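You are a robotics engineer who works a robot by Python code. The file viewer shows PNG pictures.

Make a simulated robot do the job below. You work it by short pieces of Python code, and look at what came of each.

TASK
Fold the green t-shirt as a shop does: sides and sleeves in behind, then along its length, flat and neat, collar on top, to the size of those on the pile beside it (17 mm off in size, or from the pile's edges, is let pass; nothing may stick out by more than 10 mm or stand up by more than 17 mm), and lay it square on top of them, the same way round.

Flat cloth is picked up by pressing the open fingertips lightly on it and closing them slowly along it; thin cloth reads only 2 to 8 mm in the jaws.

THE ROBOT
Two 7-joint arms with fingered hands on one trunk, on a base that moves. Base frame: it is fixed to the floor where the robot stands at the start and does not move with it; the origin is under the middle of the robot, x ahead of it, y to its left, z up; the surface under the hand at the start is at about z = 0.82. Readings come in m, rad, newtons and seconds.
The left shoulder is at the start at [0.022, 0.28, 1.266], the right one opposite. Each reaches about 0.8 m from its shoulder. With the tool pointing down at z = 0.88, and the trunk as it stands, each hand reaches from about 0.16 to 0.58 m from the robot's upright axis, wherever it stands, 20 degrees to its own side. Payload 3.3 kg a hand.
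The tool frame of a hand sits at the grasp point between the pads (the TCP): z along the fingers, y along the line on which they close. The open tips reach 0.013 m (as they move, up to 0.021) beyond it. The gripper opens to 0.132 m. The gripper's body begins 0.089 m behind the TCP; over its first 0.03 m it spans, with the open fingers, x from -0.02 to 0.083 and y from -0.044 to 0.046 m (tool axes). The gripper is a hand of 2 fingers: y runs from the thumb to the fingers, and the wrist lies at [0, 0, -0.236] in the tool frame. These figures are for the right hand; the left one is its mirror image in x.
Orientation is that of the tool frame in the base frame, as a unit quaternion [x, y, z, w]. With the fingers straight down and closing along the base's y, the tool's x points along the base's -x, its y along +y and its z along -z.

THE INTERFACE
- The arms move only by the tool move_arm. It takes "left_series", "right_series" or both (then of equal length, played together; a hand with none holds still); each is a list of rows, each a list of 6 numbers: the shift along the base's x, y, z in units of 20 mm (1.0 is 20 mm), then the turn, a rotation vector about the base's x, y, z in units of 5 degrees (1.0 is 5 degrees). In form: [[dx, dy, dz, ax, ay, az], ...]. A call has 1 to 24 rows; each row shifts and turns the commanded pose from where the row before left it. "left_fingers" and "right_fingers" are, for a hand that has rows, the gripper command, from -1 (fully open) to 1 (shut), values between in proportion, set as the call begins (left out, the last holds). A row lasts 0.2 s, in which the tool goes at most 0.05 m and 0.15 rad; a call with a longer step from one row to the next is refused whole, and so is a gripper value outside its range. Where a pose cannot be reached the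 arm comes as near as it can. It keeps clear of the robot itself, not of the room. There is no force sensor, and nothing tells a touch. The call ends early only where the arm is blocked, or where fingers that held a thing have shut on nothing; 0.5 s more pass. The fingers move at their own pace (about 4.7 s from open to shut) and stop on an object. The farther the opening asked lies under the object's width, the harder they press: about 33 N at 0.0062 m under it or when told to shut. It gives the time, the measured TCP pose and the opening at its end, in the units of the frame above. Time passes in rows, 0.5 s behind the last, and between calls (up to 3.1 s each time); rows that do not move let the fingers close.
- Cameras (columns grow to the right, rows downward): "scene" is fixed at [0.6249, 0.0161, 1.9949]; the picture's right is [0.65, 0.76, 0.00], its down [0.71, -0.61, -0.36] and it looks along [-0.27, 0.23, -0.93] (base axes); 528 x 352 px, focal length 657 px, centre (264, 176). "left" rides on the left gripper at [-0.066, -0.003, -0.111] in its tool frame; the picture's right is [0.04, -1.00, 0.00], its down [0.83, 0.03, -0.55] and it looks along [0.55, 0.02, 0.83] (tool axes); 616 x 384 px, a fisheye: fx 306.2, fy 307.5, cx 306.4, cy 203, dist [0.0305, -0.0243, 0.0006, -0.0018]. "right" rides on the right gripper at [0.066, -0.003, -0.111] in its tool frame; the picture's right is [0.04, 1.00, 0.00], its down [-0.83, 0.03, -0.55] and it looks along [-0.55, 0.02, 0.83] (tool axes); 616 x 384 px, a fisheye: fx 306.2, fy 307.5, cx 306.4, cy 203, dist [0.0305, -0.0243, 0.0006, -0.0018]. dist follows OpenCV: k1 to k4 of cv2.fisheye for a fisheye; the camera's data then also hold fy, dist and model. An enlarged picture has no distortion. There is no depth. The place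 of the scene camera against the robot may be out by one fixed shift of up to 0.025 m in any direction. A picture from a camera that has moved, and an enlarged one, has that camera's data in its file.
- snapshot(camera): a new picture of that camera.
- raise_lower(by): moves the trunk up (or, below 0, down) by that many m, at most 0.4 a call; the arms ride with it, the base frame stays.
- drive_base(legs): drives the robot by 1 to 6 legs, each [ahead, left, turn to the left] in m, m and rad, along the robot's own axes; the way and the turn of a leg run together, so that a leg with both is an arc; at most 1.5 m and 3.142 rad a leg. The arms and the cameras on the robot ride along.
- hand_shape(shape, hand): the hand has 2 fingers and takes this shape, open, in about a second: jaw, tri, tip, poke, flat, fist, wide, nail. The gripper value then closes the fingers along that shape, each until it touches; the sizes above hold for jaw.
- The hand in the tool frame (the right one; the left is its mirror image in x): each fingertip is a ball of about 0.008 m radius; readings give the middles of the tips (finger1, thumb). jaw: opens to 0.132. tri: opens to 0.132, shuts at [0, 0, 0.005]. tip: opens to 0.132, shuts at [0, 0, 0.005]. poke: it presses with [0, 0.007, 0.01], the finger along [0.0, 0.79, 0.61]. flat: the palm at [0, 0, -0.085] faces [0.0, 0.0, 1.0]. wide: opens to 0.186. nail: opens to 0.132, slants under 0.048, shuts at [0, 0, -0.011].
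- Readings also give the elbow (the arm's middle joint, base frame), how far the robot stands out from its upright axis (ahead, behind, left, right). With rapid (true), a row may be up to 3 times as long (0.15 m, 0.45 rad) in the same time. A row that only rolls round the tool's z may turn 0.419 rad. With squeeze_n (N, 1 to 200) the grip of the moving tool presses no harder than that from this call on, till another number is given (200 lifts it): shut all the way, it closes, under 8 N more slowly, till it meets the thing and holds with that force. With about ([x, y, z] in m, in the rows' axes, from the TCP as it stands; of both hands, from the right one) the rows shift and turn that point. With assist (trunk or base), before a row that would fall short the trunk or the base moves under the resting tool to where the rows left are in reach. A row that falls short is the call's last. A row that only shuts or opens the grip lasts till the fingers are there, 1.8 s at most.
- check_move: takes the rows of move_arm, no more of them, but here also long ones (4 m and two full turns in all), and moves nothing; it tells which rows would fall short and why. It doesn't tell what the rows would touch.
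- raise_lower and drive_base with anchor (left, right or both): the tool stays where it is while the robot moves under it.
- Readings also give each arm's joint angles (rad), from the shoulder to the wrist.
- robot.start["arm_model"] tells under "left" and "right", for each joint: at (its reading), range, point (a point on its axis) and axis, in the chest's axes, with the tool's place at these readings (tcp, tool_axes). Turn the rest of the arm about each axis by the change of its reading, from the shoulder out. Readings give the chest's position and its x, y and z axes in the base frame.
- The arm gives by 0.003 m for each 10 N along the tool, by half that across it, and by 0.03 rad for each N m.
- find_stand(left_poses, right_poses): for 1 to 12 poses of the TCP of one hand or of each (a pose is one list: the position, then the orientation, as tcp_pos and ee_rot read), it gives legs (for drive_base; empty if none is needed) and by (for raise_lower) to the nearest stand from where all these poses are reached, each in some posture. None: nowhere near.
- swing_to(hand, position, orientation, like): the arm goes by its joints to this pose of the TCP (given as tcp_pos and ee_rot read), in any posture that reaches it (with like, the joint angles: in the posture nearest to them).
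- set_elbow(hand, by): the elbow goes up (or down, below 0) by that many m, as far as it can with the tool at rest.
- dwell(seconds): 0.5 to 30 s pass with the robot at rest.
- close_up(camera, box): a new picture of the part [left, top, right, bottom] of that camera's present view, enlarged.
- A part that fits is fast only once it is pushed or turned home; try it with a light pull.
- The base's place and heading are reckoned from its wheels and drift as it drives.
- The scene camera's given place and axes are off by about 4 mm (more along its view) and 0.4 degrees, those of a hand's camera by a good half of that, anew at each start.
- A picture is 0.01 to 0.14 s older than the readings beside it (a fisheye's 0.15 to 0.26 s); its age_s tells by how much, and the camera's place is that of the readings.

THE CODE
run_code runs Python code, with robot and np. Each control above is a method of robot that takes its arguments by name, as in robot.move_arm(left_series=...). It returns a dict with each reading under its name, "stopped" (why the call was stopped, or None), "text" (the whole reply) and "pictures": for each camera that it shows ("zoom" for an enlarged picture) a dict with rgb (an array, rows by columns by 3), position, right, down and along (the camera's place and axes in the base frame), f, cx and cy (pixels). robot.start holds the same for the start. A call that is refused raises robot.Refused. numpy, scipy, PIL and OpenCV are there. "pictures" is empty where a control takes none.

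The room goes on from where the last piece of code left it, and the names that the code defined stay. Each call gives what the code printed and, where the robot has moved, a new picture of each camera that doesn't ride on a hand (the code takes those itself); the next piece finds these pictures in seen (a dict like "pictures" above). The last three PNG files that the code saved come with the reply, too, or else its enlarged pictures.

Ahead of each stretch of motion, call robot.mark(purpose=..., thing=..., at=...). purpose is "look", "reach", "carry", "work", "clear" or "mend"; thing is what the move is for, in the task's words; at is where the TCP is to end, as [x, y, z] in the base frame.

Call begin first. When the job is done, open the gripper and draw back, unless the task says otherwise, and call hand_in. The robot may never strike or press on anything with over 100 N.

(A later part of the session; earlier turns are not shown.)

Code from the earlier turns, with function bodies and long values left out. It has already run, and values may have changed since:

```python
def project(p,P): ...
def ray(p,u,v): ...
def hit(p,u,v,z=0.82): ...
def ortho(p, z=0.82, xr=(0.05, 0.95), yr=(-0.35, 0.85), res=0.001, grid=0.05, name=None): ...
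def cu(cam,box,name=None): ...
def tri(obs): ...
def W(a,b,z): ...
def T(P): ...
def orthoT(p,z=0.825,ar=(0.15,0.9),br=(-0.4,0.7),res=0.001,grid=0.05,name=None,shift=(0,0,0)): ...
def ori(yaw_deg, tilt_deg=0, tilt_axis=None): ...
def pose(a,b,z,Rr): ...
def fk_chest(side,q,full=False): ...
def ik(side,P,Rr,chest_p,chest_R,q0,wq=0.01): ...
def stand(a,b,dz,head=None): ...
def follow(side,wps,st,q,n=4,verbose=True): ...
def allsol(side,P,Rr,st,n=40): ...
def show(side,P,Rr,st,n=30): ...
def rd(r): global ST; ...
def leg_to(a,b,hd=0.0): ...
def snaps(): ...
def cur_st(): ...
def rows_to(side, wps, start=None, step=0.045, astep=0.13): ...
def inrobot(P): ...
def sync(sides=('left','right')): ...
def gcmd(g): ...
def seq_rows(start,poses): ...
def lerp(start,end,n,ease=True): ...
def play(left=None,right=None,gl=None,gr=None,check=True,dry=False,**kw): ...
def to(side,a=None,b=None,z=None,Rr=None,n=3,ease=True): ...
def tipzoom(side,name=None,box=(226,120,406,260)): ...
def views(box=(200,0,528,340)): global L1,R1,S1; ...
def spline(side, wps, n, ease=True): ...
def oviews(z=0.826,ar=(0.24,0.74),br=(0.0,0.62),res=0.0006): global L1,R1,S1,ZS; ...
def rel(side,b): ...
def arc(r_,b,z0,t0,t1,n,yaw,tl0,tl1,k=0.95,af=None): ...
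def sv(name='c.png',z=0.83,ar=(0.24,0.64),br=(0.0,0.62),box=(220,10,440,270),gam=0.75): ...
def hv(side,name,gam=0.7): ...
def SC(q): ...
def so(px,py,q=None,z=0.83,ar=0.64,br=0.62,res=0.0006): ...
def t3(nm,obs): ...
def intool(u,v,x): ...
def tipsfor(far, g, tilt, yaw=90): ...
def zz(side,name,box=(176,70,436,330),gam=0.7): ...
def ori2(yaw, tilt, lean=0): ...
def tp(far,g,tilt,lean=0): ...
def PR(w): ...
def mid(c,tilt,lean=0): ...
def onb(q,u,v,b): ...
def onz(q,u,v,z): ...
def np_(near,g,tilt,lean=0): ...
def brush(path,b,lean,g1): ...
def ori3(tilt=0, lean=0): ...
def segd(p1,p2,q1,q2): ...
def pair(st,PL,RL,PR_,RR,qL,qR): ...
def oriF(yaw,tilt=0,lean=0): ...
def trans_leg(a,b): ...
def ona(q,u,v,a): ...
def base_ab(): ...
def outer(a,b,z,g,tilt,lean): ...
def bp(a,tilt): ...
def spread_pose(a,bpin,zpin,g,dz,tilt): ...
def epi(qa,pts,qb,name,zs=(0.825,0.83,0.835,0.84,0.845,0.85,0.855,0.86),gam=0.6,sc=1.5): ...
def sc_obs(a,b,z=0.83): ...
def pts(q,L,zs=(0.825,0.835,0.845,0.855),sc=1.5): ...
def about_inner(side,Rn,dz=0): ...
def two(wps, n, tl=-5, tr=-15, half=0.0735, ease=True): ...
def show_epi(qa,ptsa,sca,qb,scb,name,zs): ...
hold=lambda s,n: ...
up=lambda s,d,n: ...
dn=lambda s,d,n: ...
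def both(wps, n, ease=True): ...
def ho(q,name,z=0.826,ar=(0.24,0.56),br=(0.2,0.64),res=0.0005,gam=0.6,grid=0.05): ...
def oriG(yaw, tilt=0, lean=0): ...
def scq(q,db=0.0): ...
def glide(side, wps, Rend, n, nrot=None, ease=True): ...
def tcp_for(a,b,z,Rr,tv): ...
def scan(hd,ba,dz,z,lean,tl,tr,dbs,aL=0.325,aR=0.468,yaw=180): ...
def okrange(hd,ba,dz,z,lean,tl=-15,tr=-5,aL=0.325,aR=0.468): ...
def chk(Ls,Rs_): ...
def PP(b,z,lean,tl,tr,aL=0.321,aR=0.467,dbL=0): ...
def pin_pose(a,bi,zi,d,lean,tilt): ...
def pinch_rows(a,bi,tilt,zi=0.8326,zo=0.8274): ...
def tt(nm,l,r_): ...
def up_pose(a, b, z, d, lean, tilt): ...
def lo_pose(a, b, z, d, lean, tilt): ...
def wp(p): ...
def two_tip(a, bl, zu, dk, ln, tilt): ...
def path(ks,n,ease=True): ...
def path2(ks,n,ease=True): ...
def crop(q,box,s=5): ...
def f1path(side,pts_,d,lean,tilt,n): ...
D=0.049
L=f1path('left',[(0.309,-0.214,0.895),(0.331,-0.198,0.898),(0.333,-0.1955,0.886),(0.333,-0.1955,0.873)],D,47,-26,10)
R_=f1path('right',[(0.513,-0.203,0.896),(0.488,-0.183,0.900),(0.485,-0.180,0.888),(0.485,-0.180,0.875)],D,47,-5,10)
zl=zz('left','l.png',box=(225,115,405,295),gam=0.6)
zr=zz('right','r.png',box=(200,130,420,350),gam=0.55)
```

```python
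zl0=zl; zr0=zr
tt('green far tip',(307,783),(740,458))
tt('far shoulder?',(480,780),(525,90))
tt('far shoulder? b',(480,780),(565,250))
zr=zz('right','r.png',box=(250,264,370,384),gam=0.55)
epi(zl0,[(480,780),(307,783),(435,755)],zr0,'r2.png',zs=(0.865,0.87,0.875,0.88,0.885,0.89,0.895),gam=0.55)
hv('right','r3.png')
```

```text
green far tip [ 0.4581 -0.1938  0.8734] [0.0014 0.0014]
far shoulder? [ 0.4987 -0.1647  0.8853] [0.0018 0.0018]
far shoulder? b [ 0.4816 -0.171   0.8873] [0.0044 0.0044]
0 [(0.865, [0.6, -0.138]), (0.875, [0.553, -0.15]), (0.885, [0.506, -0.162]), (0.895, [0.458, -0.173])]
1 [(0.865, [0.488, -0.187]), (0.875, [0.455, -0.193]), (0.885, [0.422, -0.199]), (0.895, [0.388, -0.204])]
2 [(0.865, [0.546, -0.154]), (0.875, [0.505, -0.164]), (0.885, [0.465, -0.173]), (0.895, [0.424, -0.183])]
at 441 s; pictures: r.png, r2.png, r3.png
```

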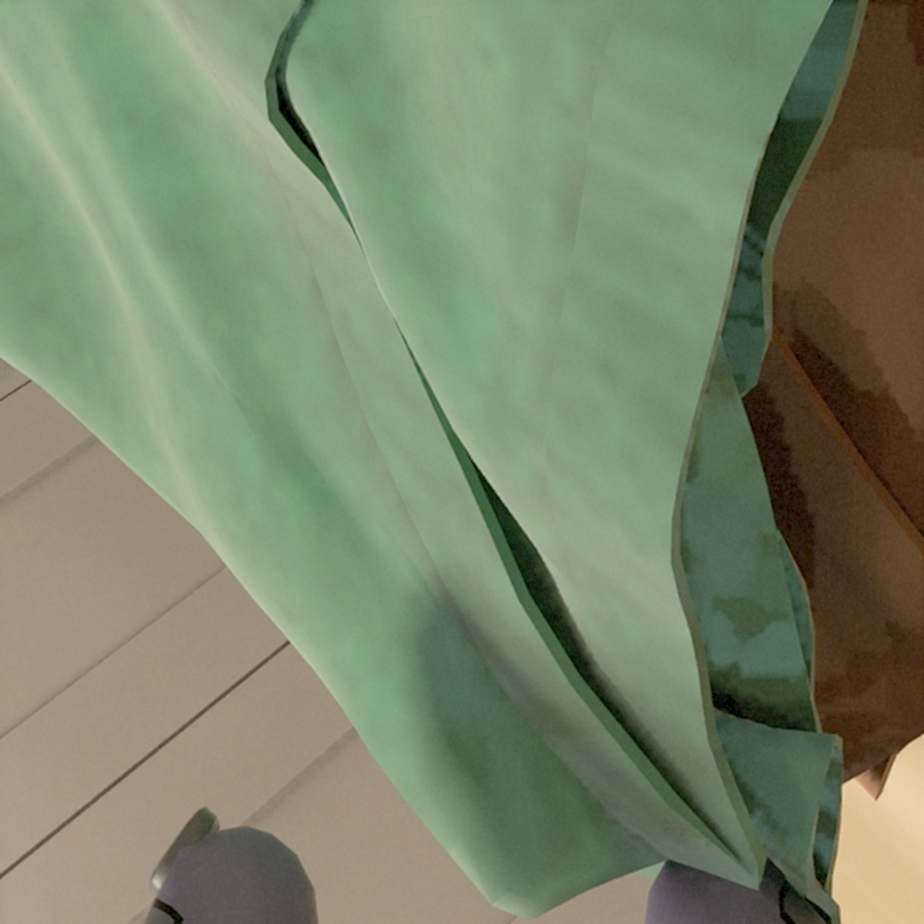

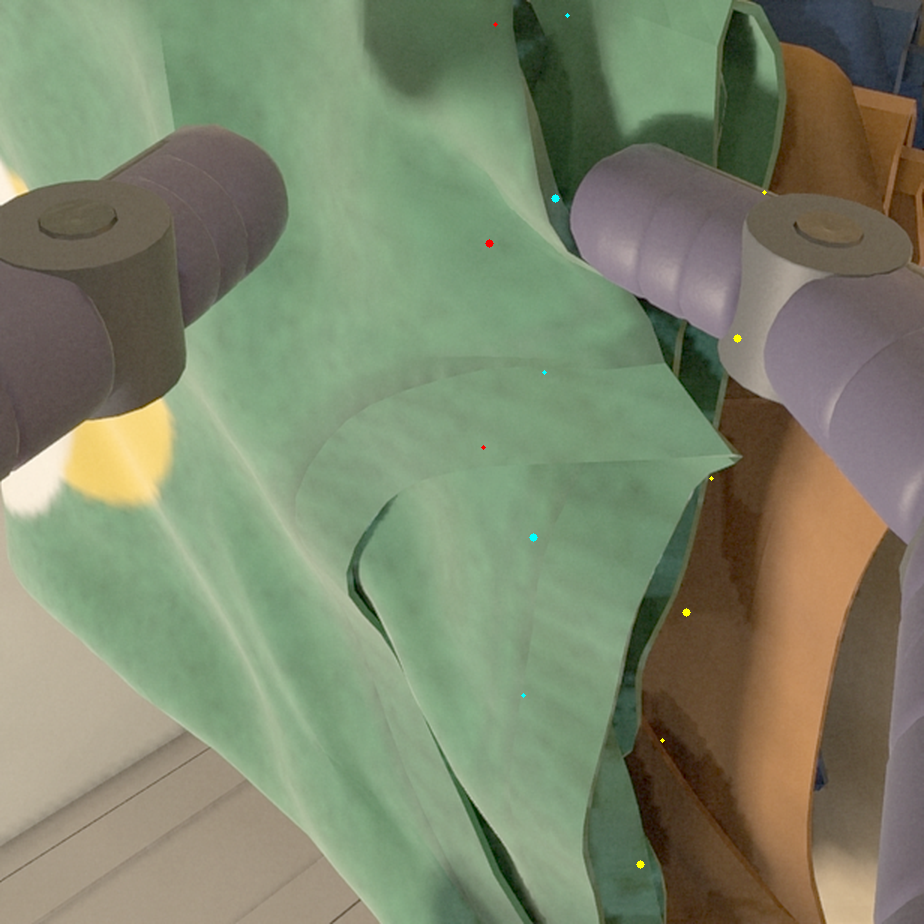

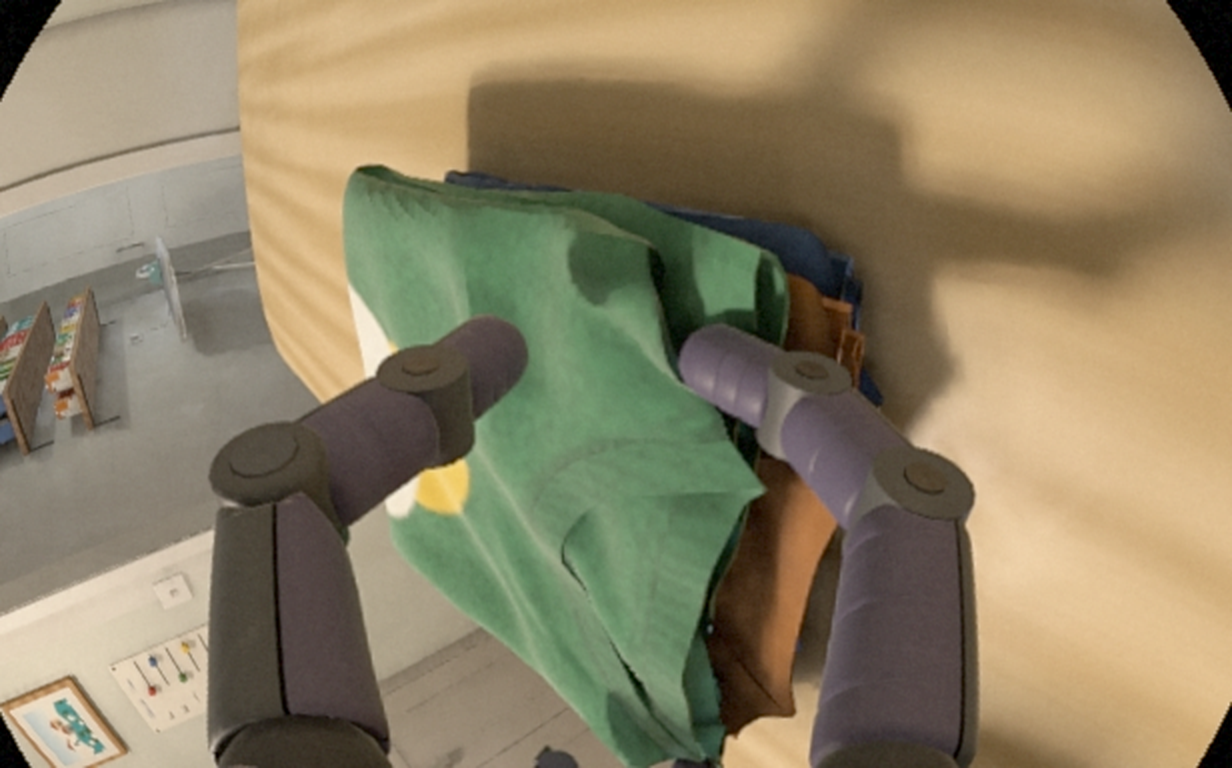

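```python
zl=zl0
tt('near tip',(213,547),(757,885))
tt('near shoulder',(378,320),(525,917))
tt('near shoulder b',(365,355),(525,917))
tt('near edge mid',(265,428),(660,865))
epi(zl0,[(378,320),(365,355),(265,428),(355,210),(20,260),(165,528)],zr,'r2.png',zs=(0.86,0.865,0.87,0.875,0.88,0.885,0.89,0.895),gam=0.55)
print(T(zl0['position']),T(zr['position']))
```

```text
near tip [ 0.3526 -0.1999  0.8814] [0.001 0.001]
near shoulder [ 0.3282 -0.1801  0.8884] [0.0002 0.0002]
near shoulder b [ 0.331  -0.1816  0.8891] [0.0006 0.0006]
near edge mid [ 0.342  -0.1899  0.8813] [0.0005 0.0005]
0 [(0.86, [0.382, -0.154]), (0.87, [0.363, -0.163]), (0.88, [0.344, -0.172]), (0.89, [0.325, -0.181])]
1 [(0.86, [0.387, -0.157]), (0.87, [0.368, -0.165]), (0.88, [0.348, -0.174]), (0.89, [0.329, -0.183])]
2 [(0.86, [0.383, -0.175]), (0.87, [0.364, -0.182]), (0.88, [0.345, -0.188]), (0.89, [0.326, -0.195])]
3 [(0.86, [0.358, -0.156]), (0.87, [0.342, -0.165]), (0.88, [0.326, -0.174]), (0.89, [0.31, -0.182])]
4 [(0.86, [0.327, -0.197]), (0.87, [0.315, -0.201]), (0.88, [0.302, -0.205]), (0.89, [0.29, -0.209])]
5 [(0.86, [0.385, -0.193]), (0.87, [0.365, -0.198]), (0.88, [0.346, -0.202]), (0.89, [0.327, -0.207])]
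[ 0.22160536 -0.231828    0.9449    ] [ 0.53903506 -0.2500408   0.9782    ]
at 441 s; pictures: r2.png
```

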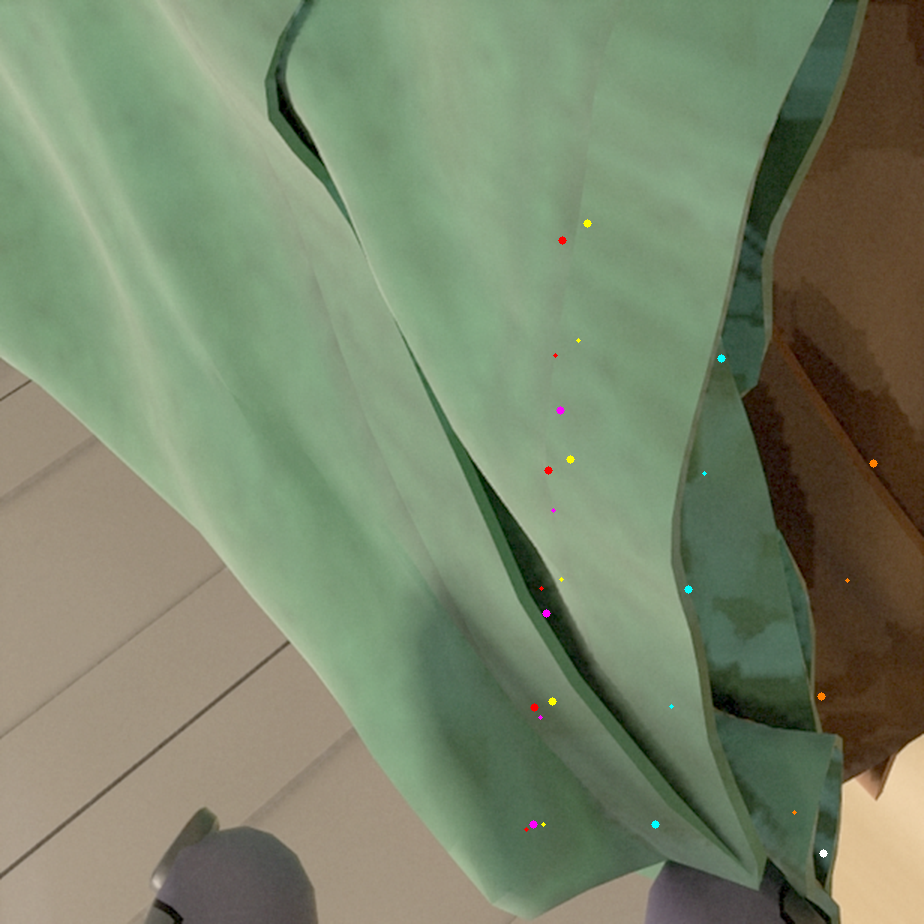

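```python
L=f1path('left',[(0.3315,-0.186,0.873),(0.335,-0.172,0.8735)],D,44,-26,7)
R_=f1path('right',[(0.493,-0.177,0.8745),(0.493,-0.165,0.8745),(0.491,-0.155,0.875)],D,41,-5,7)
robot.mark(purpose='reach',thing="green t-shirt's shoulders",at=[float(x) for x in R_[-1][0]])
play(L,R_)
sv('c.png',z=0.866,ar=(0.22,0.62),br=(-0.25,0.20),box=(110,130,340,352))
zl=zz('left','l.png',box=(225,115,405,295),gam=0.6)
zr=zz('right','r.png',box=(220,100,420,300),gam=0.55)
```

```text
left abz [ 0.3329 -0.1571  0.8936] gap 0.0314 z-> [ 0.44  0.62 -0.65] y-> [-0.   -0.72 -0.7 ] q [ 1.02  0.03 -1.25  1.5  -0.98 -1.4  -0.52] elbow [-0.01 -0.23  1.06]
right abz [ 0.4894 -0.1397  0.8955] gap 0.0324 z-> [ 0.09  0.65 -0.75] y-> [-0.   -0.76 -0.65] q [ 1.66  0.27 -2.08  1.29 -0.53 -0.24 -1.07] elbow [ 0.52 -0.51  1.22]
base [ 0.0696 -0.5966] head 57.17 chest [ 0.074 -0.591  1.21 ] t 442.6
  left meas-cmd [ 0.0001  0.0004 -0.0002] tips [[0.3344, -0.172, 0.8729], [0.3355, -0.1359, 0.9072]] tool [[-0.0006, 0.0251, 0.0047], [0.0001, -0.0247, 0.0056]]
  right meas-cmd [-0.0012  0.      0.0007] tips [[0.4895, -0.1549, 0.8761], [0.4895, -0.1172, 0.9079]] tool [[-0.0003, 0.0241, 0.0048], [-0.0003, -0.0252, 0.0053]]
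at 443 s; pictures: scene, c.png, l.png, r.png
```

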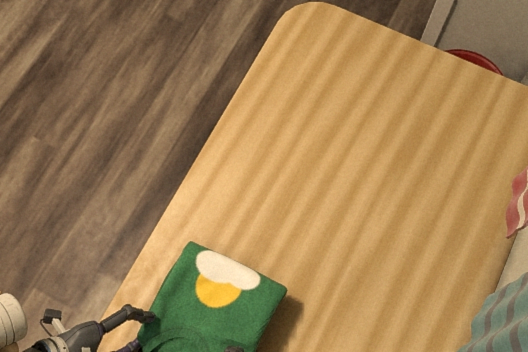

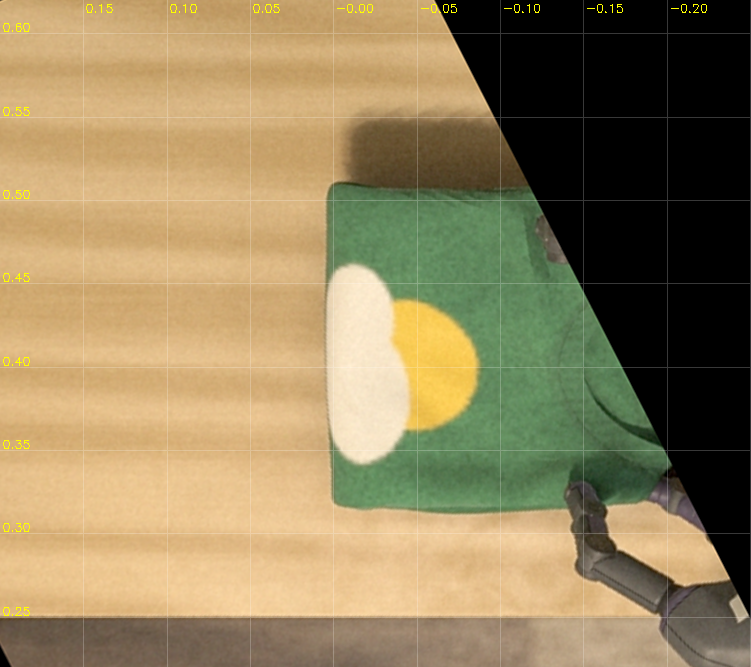

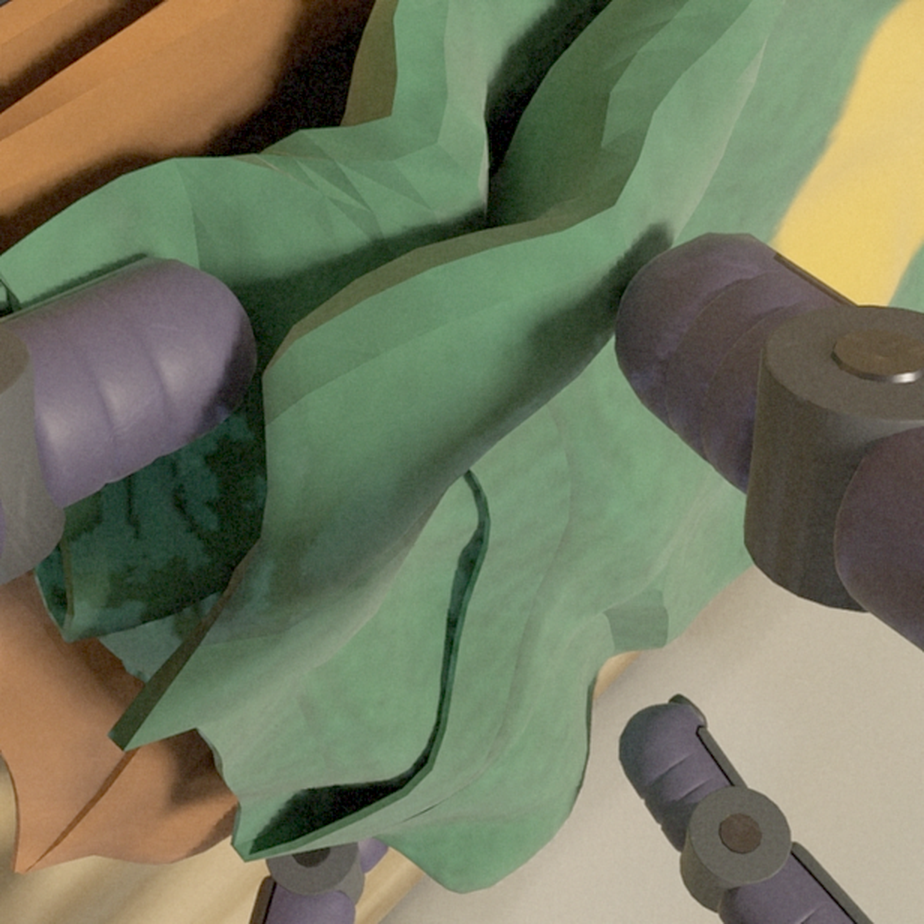

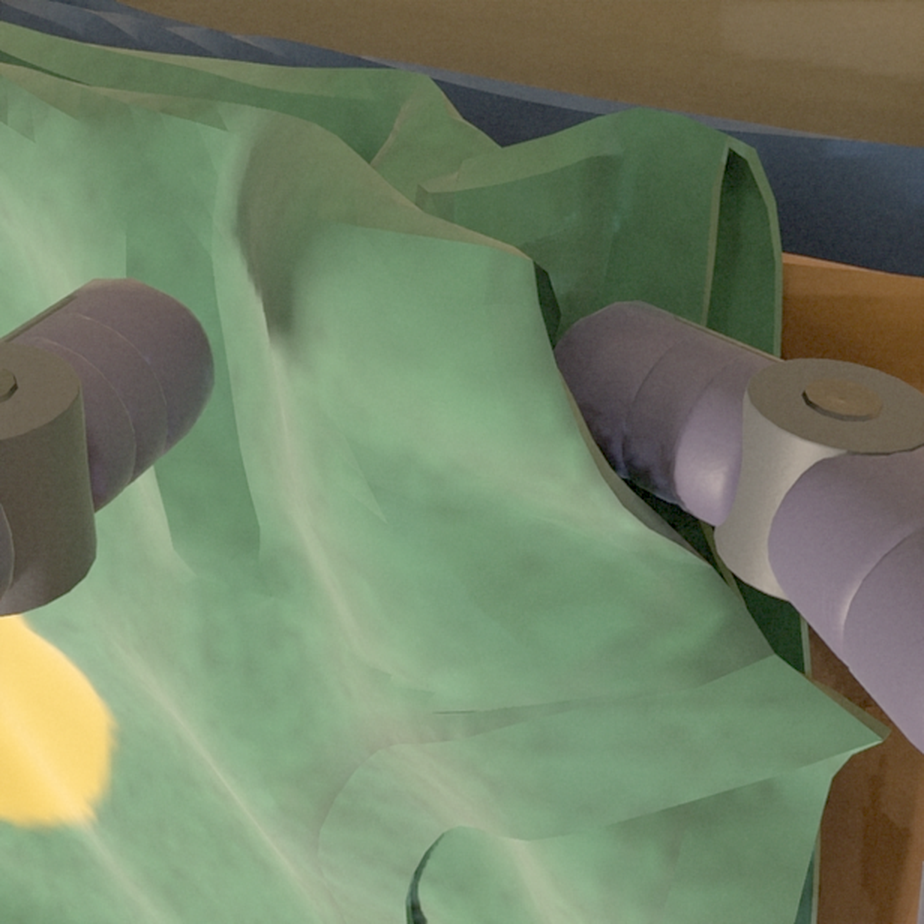

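```python
L=f1path('left',[(0.3355,-0.171,0.8775),(0.338,-0.166,0.880)],D,44,-26,4)
R_=f1path('right',[(0.490,-0.154,0.880),(0.488,-0.149,0.8825)],D,43,-5,4)
play(L,R_)
sv('c.png',z=0.866,ar=(0.22,0.62),br=(-0.25,0.20),box=(110,130,340,352))
zl=zz('left','l.png',box=(225,115,405,295),gam=0.6)
zr=zz('right','r.png',box=(220,100,420,300),gam=0.55)
```

```text
left abz [ 0.3354 -0.1507  0.9004] gap 0.0314 z-> [ 0.44  0.63 -0.64] y-> [ 0.   -0.72 -0.7 ] q [ 1.03  0.03 -1.23  1.48 -0.99 -1.39 -0.54] elbow [-0.   -0.23  1.06]
right abz [ 0.4868 -0.1347  0.9029] gap 0.0324 z-> [ 0.09  0.67 -0.73] y-> [ 0.   -0.74 -0.68] q [ 1.66  0.28 -2.07  1.31 -0.51 -0.27 -1.07] elbow [ 0.52 -0.52  1.22]
base [ 0.0696 -0.5966] head 57.17 chest [ 0.074 -0.591  1.21 ] t 444.0
  left meas-cmd [-0.0004  0.0008  0.0001] tips [[0.3369, -0.1656, 0.8797], [0.3379, -0.1296, 0.914]] tool [[-0.0006, 0.0251, 0.0047], [0.0001, -0.0247, 0.0056]]
  right meas-cmd [-0.0008 -0.0002  0.    ] tips [[0.487, -0.1492, 0.8831], [0.4869, -0.1125, 0.916]] tool [[-0.0003, 0.0241, 0.0048], [-0.0003, -0.0252, 0.0053]]
at 444 s; pictures: scene, c.png, l.png, r.png
```

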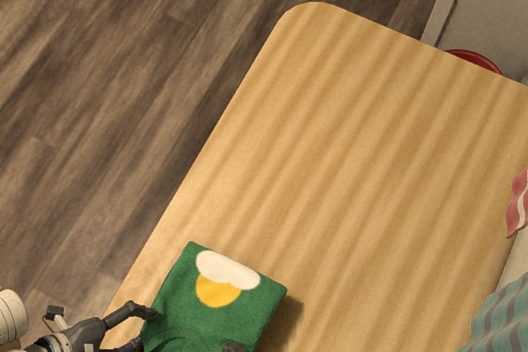

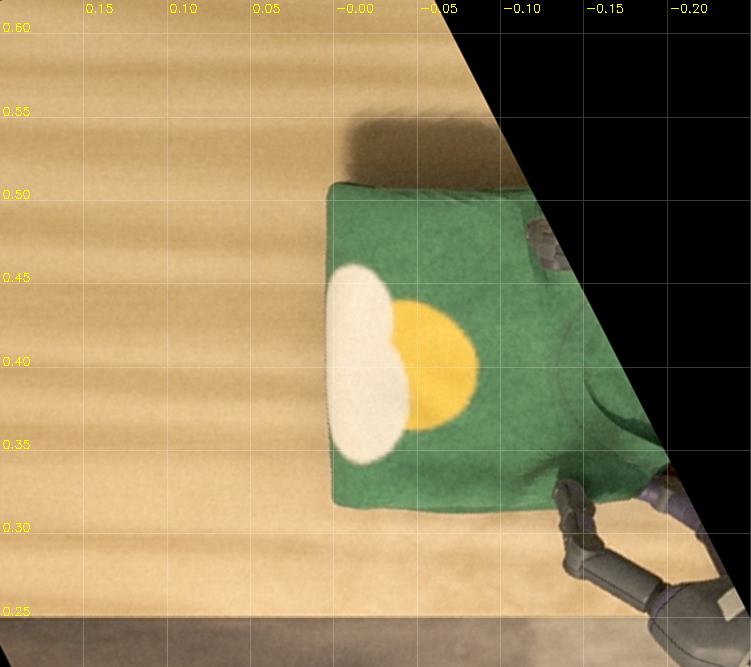

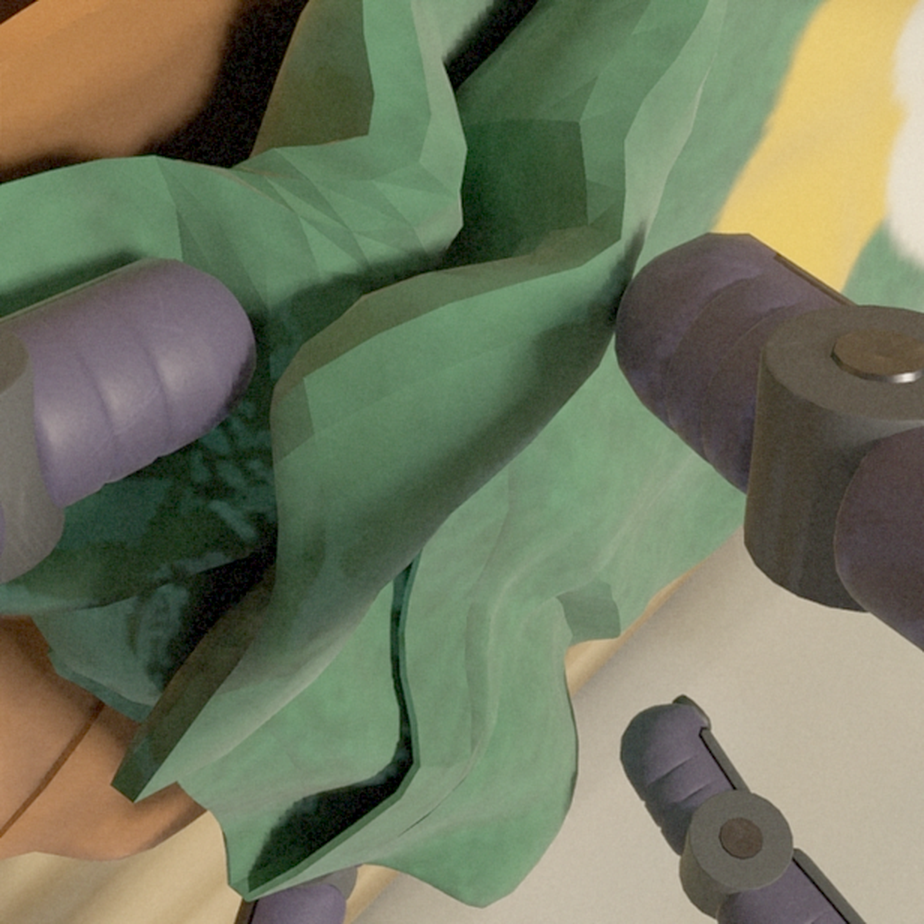

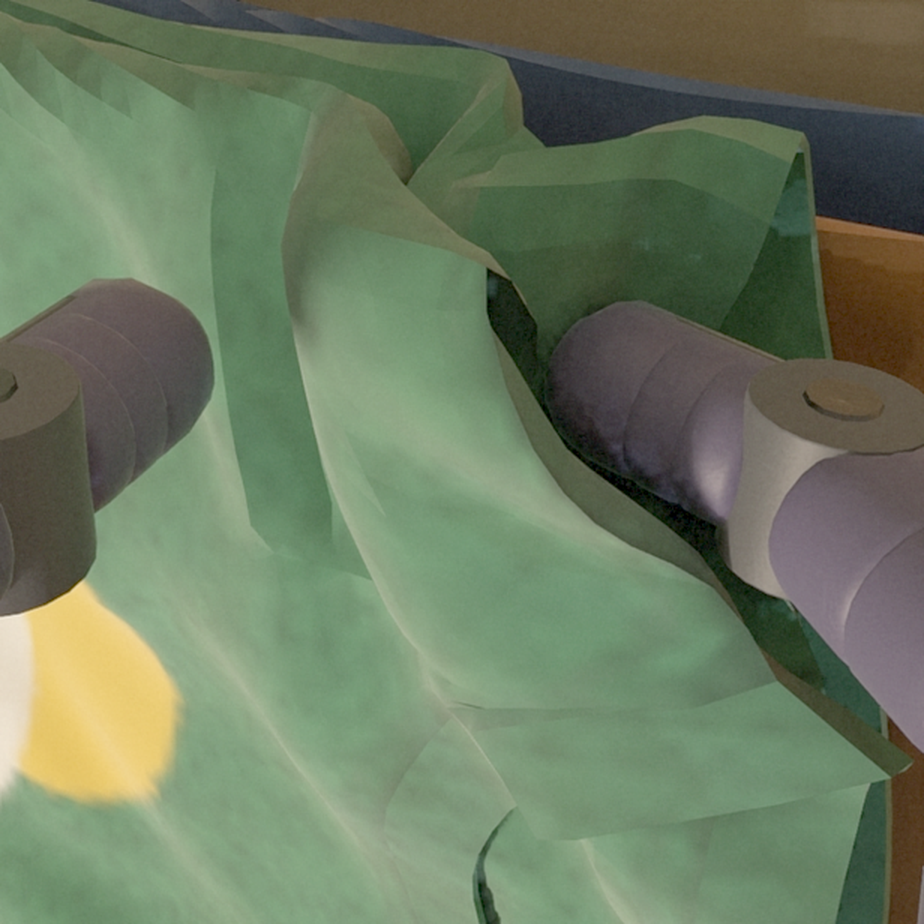

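```python
tt('far tip',(245,897),(905,768))
tt('far shoulder',(480,905),(490,270))
tt('far shoulder b',(480,905),(492,335))
tt('far edge mid',(365,865),(710,575))
epi(zl,[(480,905),(365,865),(575,780),(615,635)],zr,'r2.png',zs=(0.87,0.875,0.88,0.885,0.89,0.895,0.90,0.905,0.91),gam=0.55)
zr_=zr
zr=zz('right','r3.png',box=(250,264,370,384),gam=0.55)
epi(zl,[(272,420),(275,580),(120,790),(620,235),(460,200)],zr,'r3.png',zs=(0.87,0.875,0.88,0.885,0.89,0.895,0.90,0.905,0.91),gam=0.55)
hv('left','l.png')
```

```text
far tip [ 0.4634 -0.1838  0.8875] [0.0016 0.0016]
far shoulder [ 0.5067 -0.1495  0.9084] [0.0003 0.0003]
far shoulder b [ 0.5014 -0.1506  0.9092] [0.0001 0.0001]
far edge mid [ 0.4781 -0.1646  0.8939] [0.0014 0.0014]
0 [(0.87, [0.744, -0.109]), (0.88, [0.682, -0.12]), (0.89, [0.62, -0.13]), (0.9, [0.558, -0.141]), (0.91, [0.496, -0.152])]
1 [(0.87, [0.582, -0.149]), (0.88, [0.54, -0.155]), (0.89, [0.497, -0.161]), (0.9, [0.454, -0.167]), (0.91, [0.412, -0.172])]
2 [(0.87, [0.71, -0.063]), (0.88, [0.652, -0.079]), (0.89, [0.594, -0.096]), (0.9, [0.536, -0.112]), (0.91, [0.478, -0.128])]
3 [(0.87, [0.6, -0.056]), (0.88, [0.555, -0.073]), (0.89, [0.51, -0.09]), (0.9, [0.466, -0.107]), (0.91, [0.421, -0.124])]
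0 [(0.87, [0.381, -0.147]), (0.88, [0.363, -0.153]), (0.89, [0.344, -0.159]), (0.9, [0.326, -0.165]), (0.91, [0.307, -0.171])]
1 [(0.87, [0.419, -0.152]), (0.88, [0.396, -0.158]), (0.89, [0.373, -0.163]), (0.9, [0.35, -0.169]), (0.91, [0.327, -0.174])]
2 [(0.87, [0.439, -0.186]), (0.88, [0.413, -0.188]), (0.89, [0.388, -0.189]), (0.9, [0.362, -0.19]), (0.91, [0.337, -0.192])]
3 [(0.87, [0.408, -0.078]), (0.88, [0.386, -0.093]), (0.89, [0.365, -0.107]), (0.9, [0.343, -0.121]), (0.91, [0.321, -0.136])]
4 [(0.87, [0.369, -0.113]), (0.88, [0.352, -0.123]), (0.89, [0.335, -0.133]), (0.9, [0.318, -0.144]), (0.91, [0.301, -0.154])]
at 444 s; pictures: r2.png, r3.png, l.png
```

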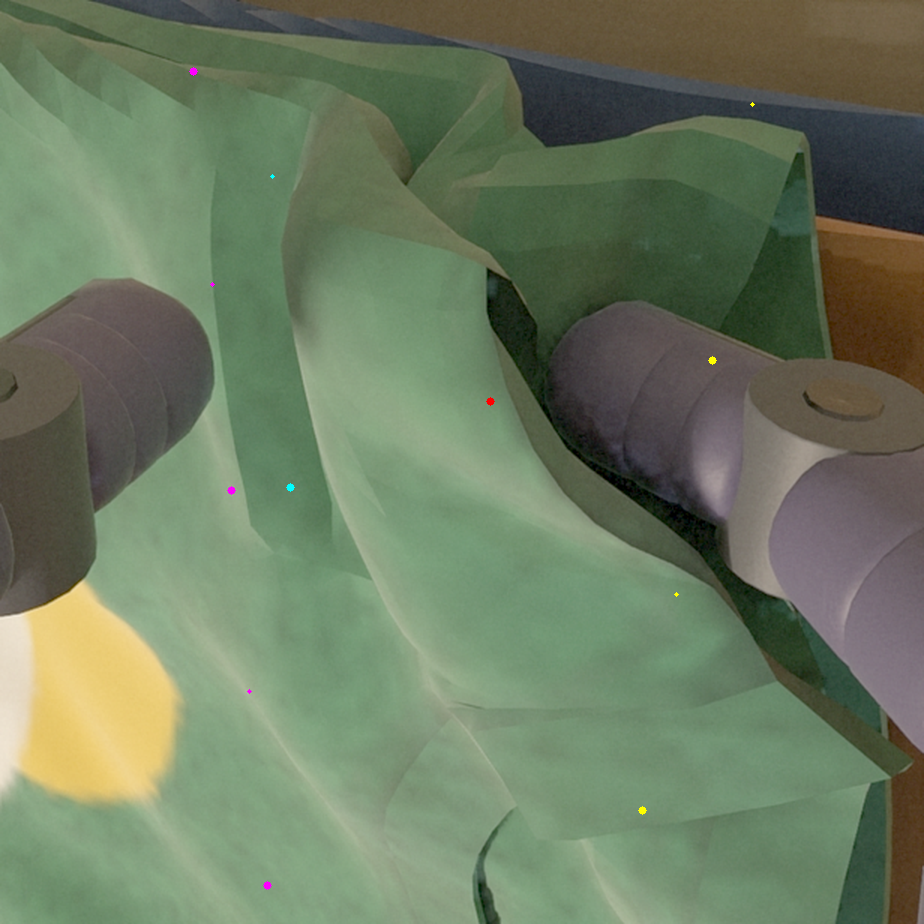

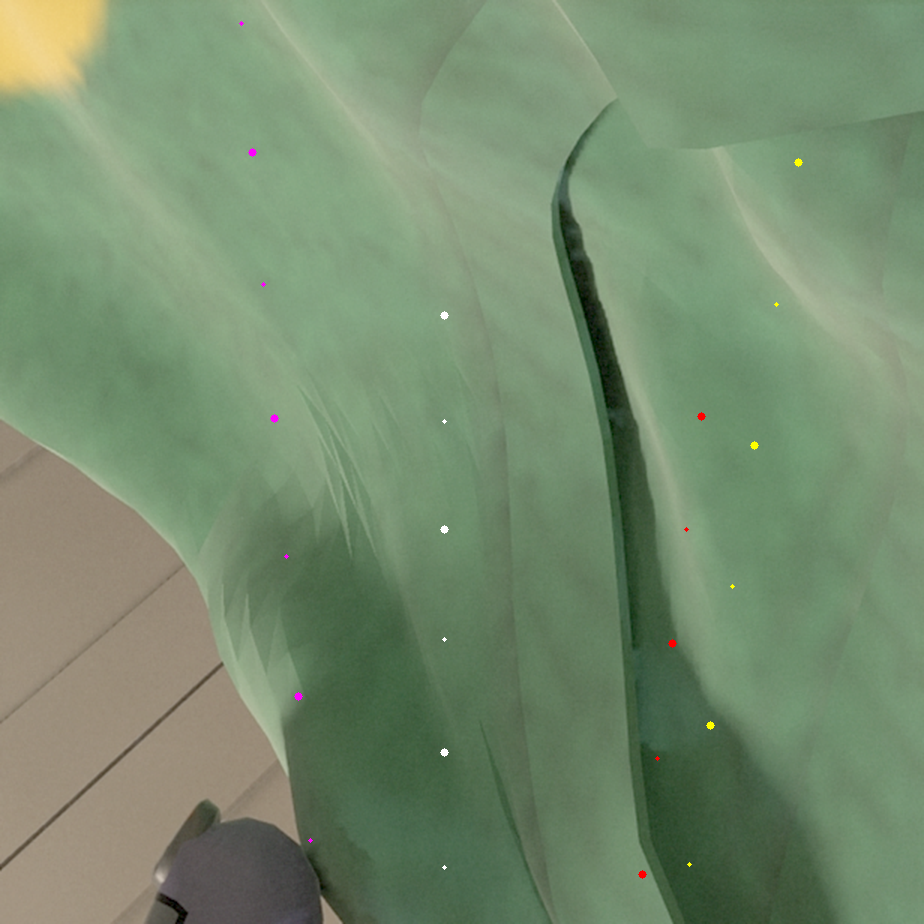

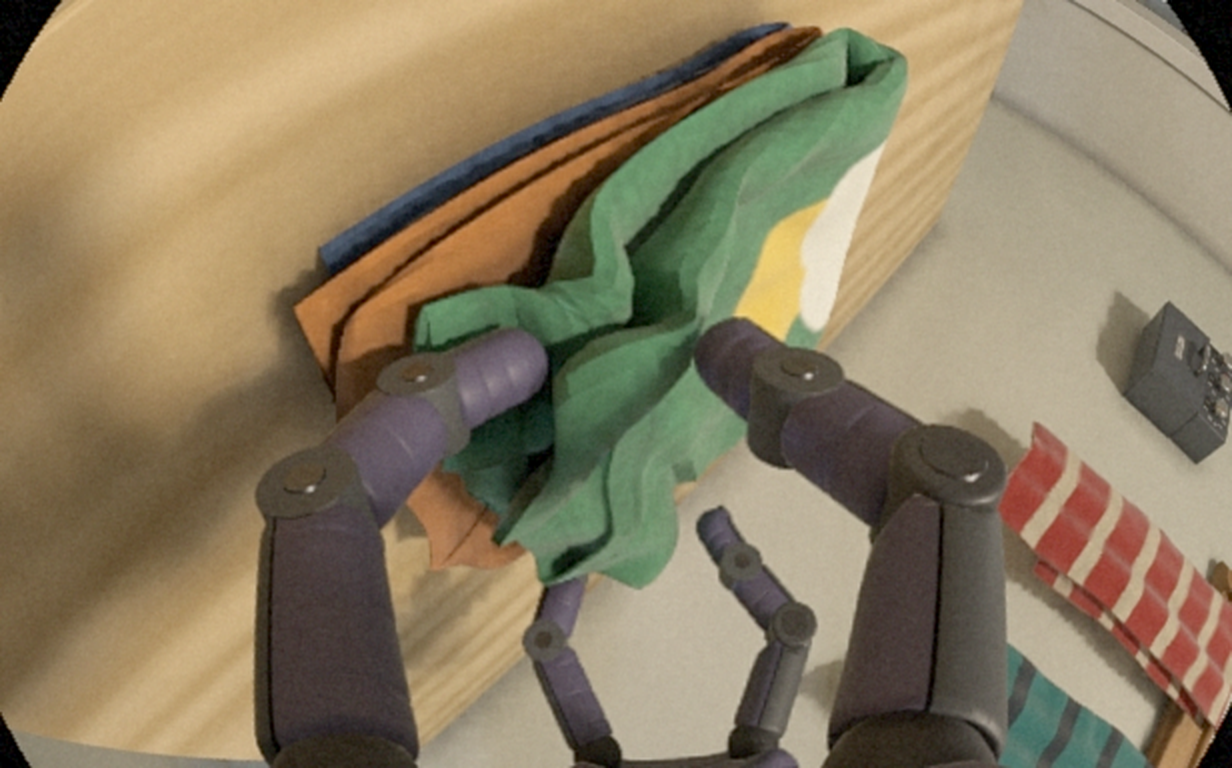

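```python
sync()
L=f1path('left',[(0.340,-0.1655,0.890),(0.345,-0.160,0.899)],0.033,47,-26,5)
R_=f1path('right',[(0.486,-0.1495,0.893),(0.480,-0.145,0.901)],0.033,47,-5,5)
play(L,R_,gl=0.016,gr=0.016,squeeze_n=8)
sv('c.png',z=0.866,ar=(0.22,0.62),br=(-0.25,0.20),box=(110,130,340,352))
zl=zz('left','l.png',box=(205,95,425,315),gam=0.6)
zr=zz('right','r.png',box=(210,90,440,320),gam=0.55)
```

```text
left abz [ 0.3432 -0.1525  0.9141] gap 0.0132 z-> [ 0.44  0.65 -0.61] y-> [-0.   -0.68 -0.73] q [ 1.05 -0.   -1.23  1.47 -1.   -1.43 -0.55] elbow [ 0.   -0.23  1.07]
right abz [ 0.4795 -0.1377  0.9171] gap 0.0098 z-> [ 0.08  0.73 -0.68] y-> [-0.01 -0.68 -0.73] q [ 1.66  0.34 -2.06  1.43 -0.44 -0.37 -1.08] elbow [ 0.53 -0.53  1.22]
base [ 0.0696 -0.5966] head 57.17 chest [ 0.074 -0.591  1.21 ] t 445.5
  left meas-cmd [ 0.0004 -0.0005 -0.    ] tips [[0.3448, -0.1575, 0.9051], [0.3449, -0.1429, 0.92]] tool [[0.0003, 0.01, 0.003], [0.0002, -0.0109, 0.0035]]
  right meas-cmd [-0.     -0.0003  0.0006] tips [[0.4795, -0.1414, 0.9086], [0.4799, -0.1279, 0.9217]] tool [[-0.0002, 0.0088, 0.003], [0.0, -0.01, 0.004]]
at 446 s; pictures: scene, c.png, l.png, r.png
```

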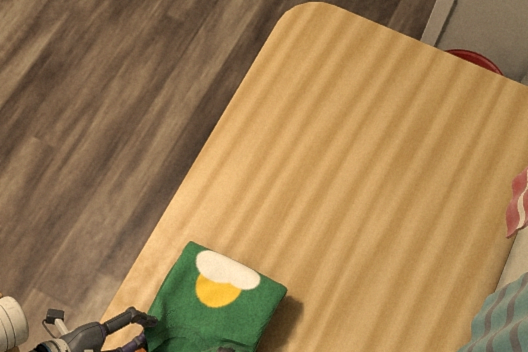

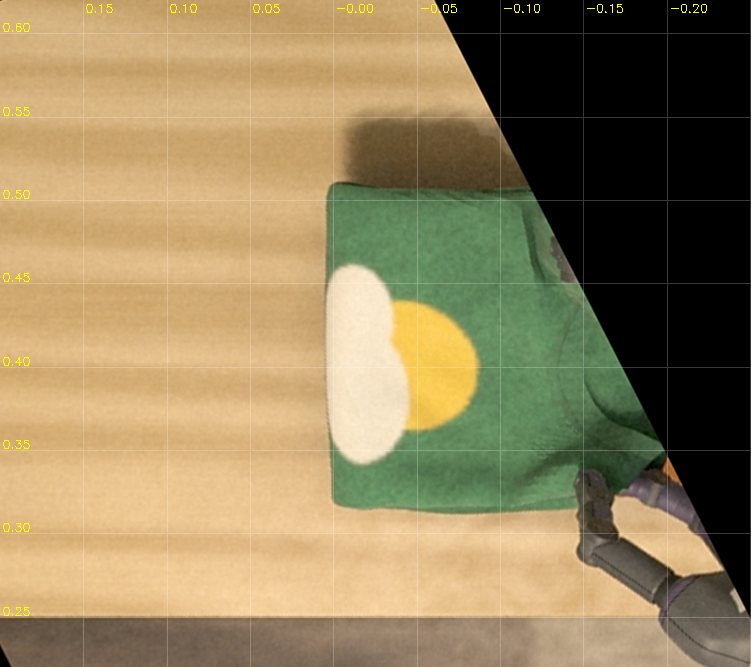

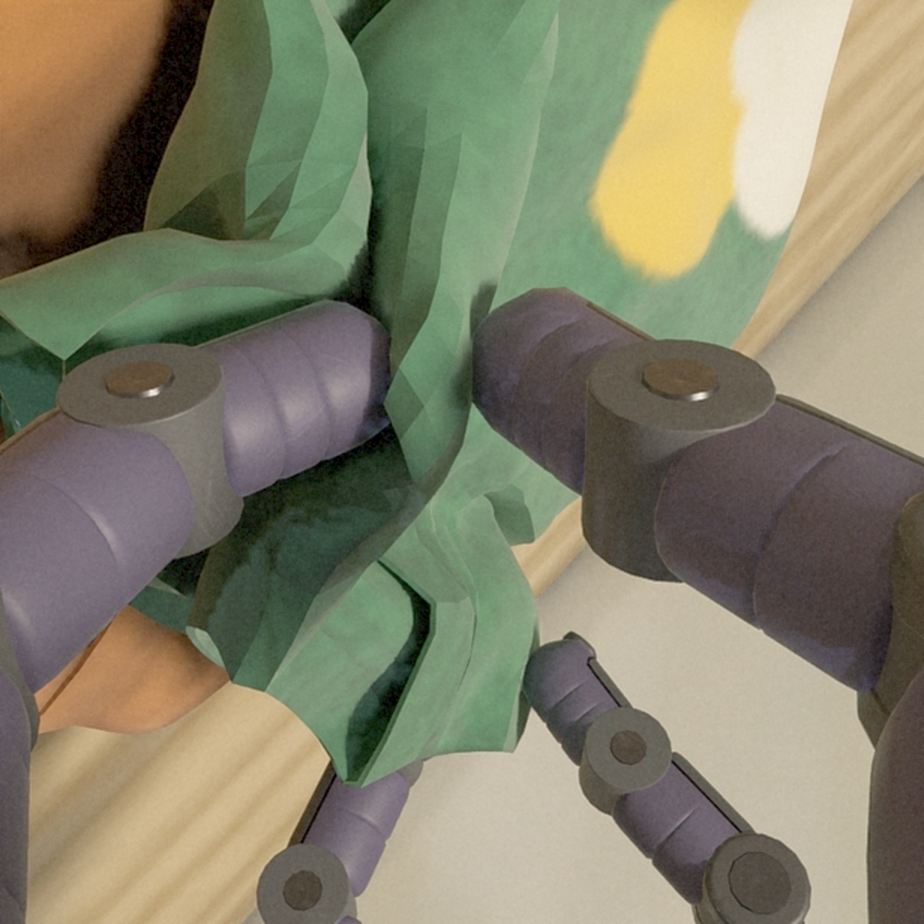

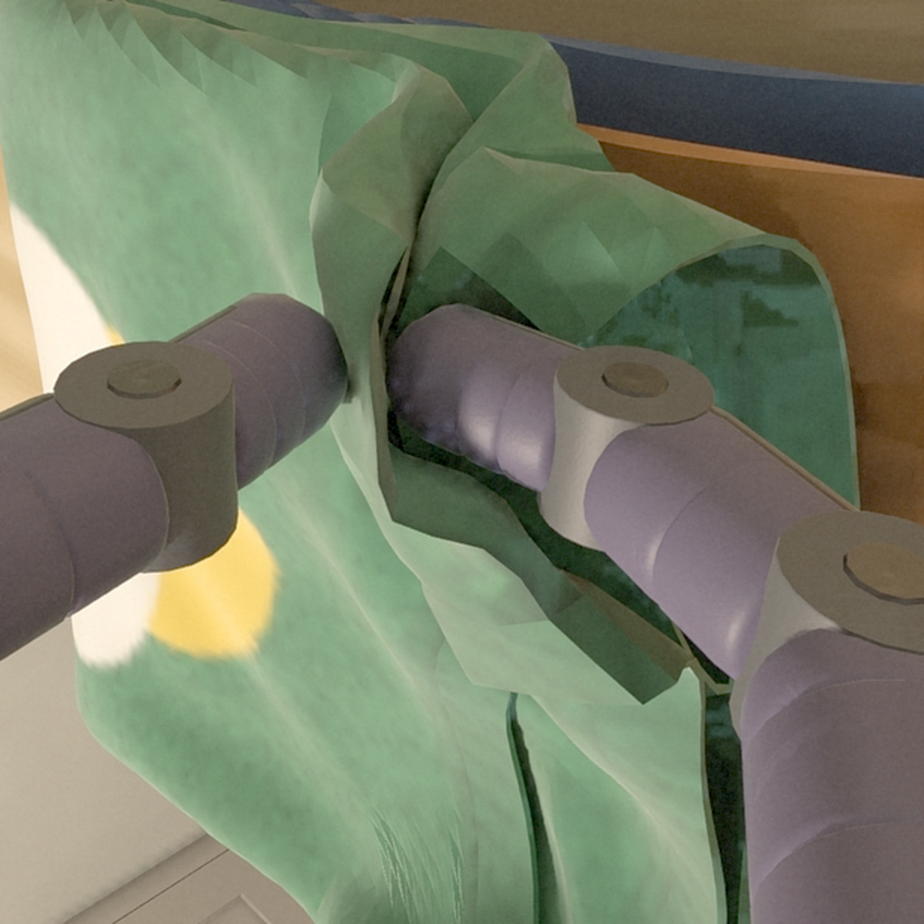

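```python
ql=hv('left','l.png',gam=0.6); qr=hv('right','r.png',gam=0.55)
zl=zz('left','l2.png',box=(170,100,330,260),gam=0.55)
```

```text
at 446 s; pictures: l.png, r.png, l2.png
```

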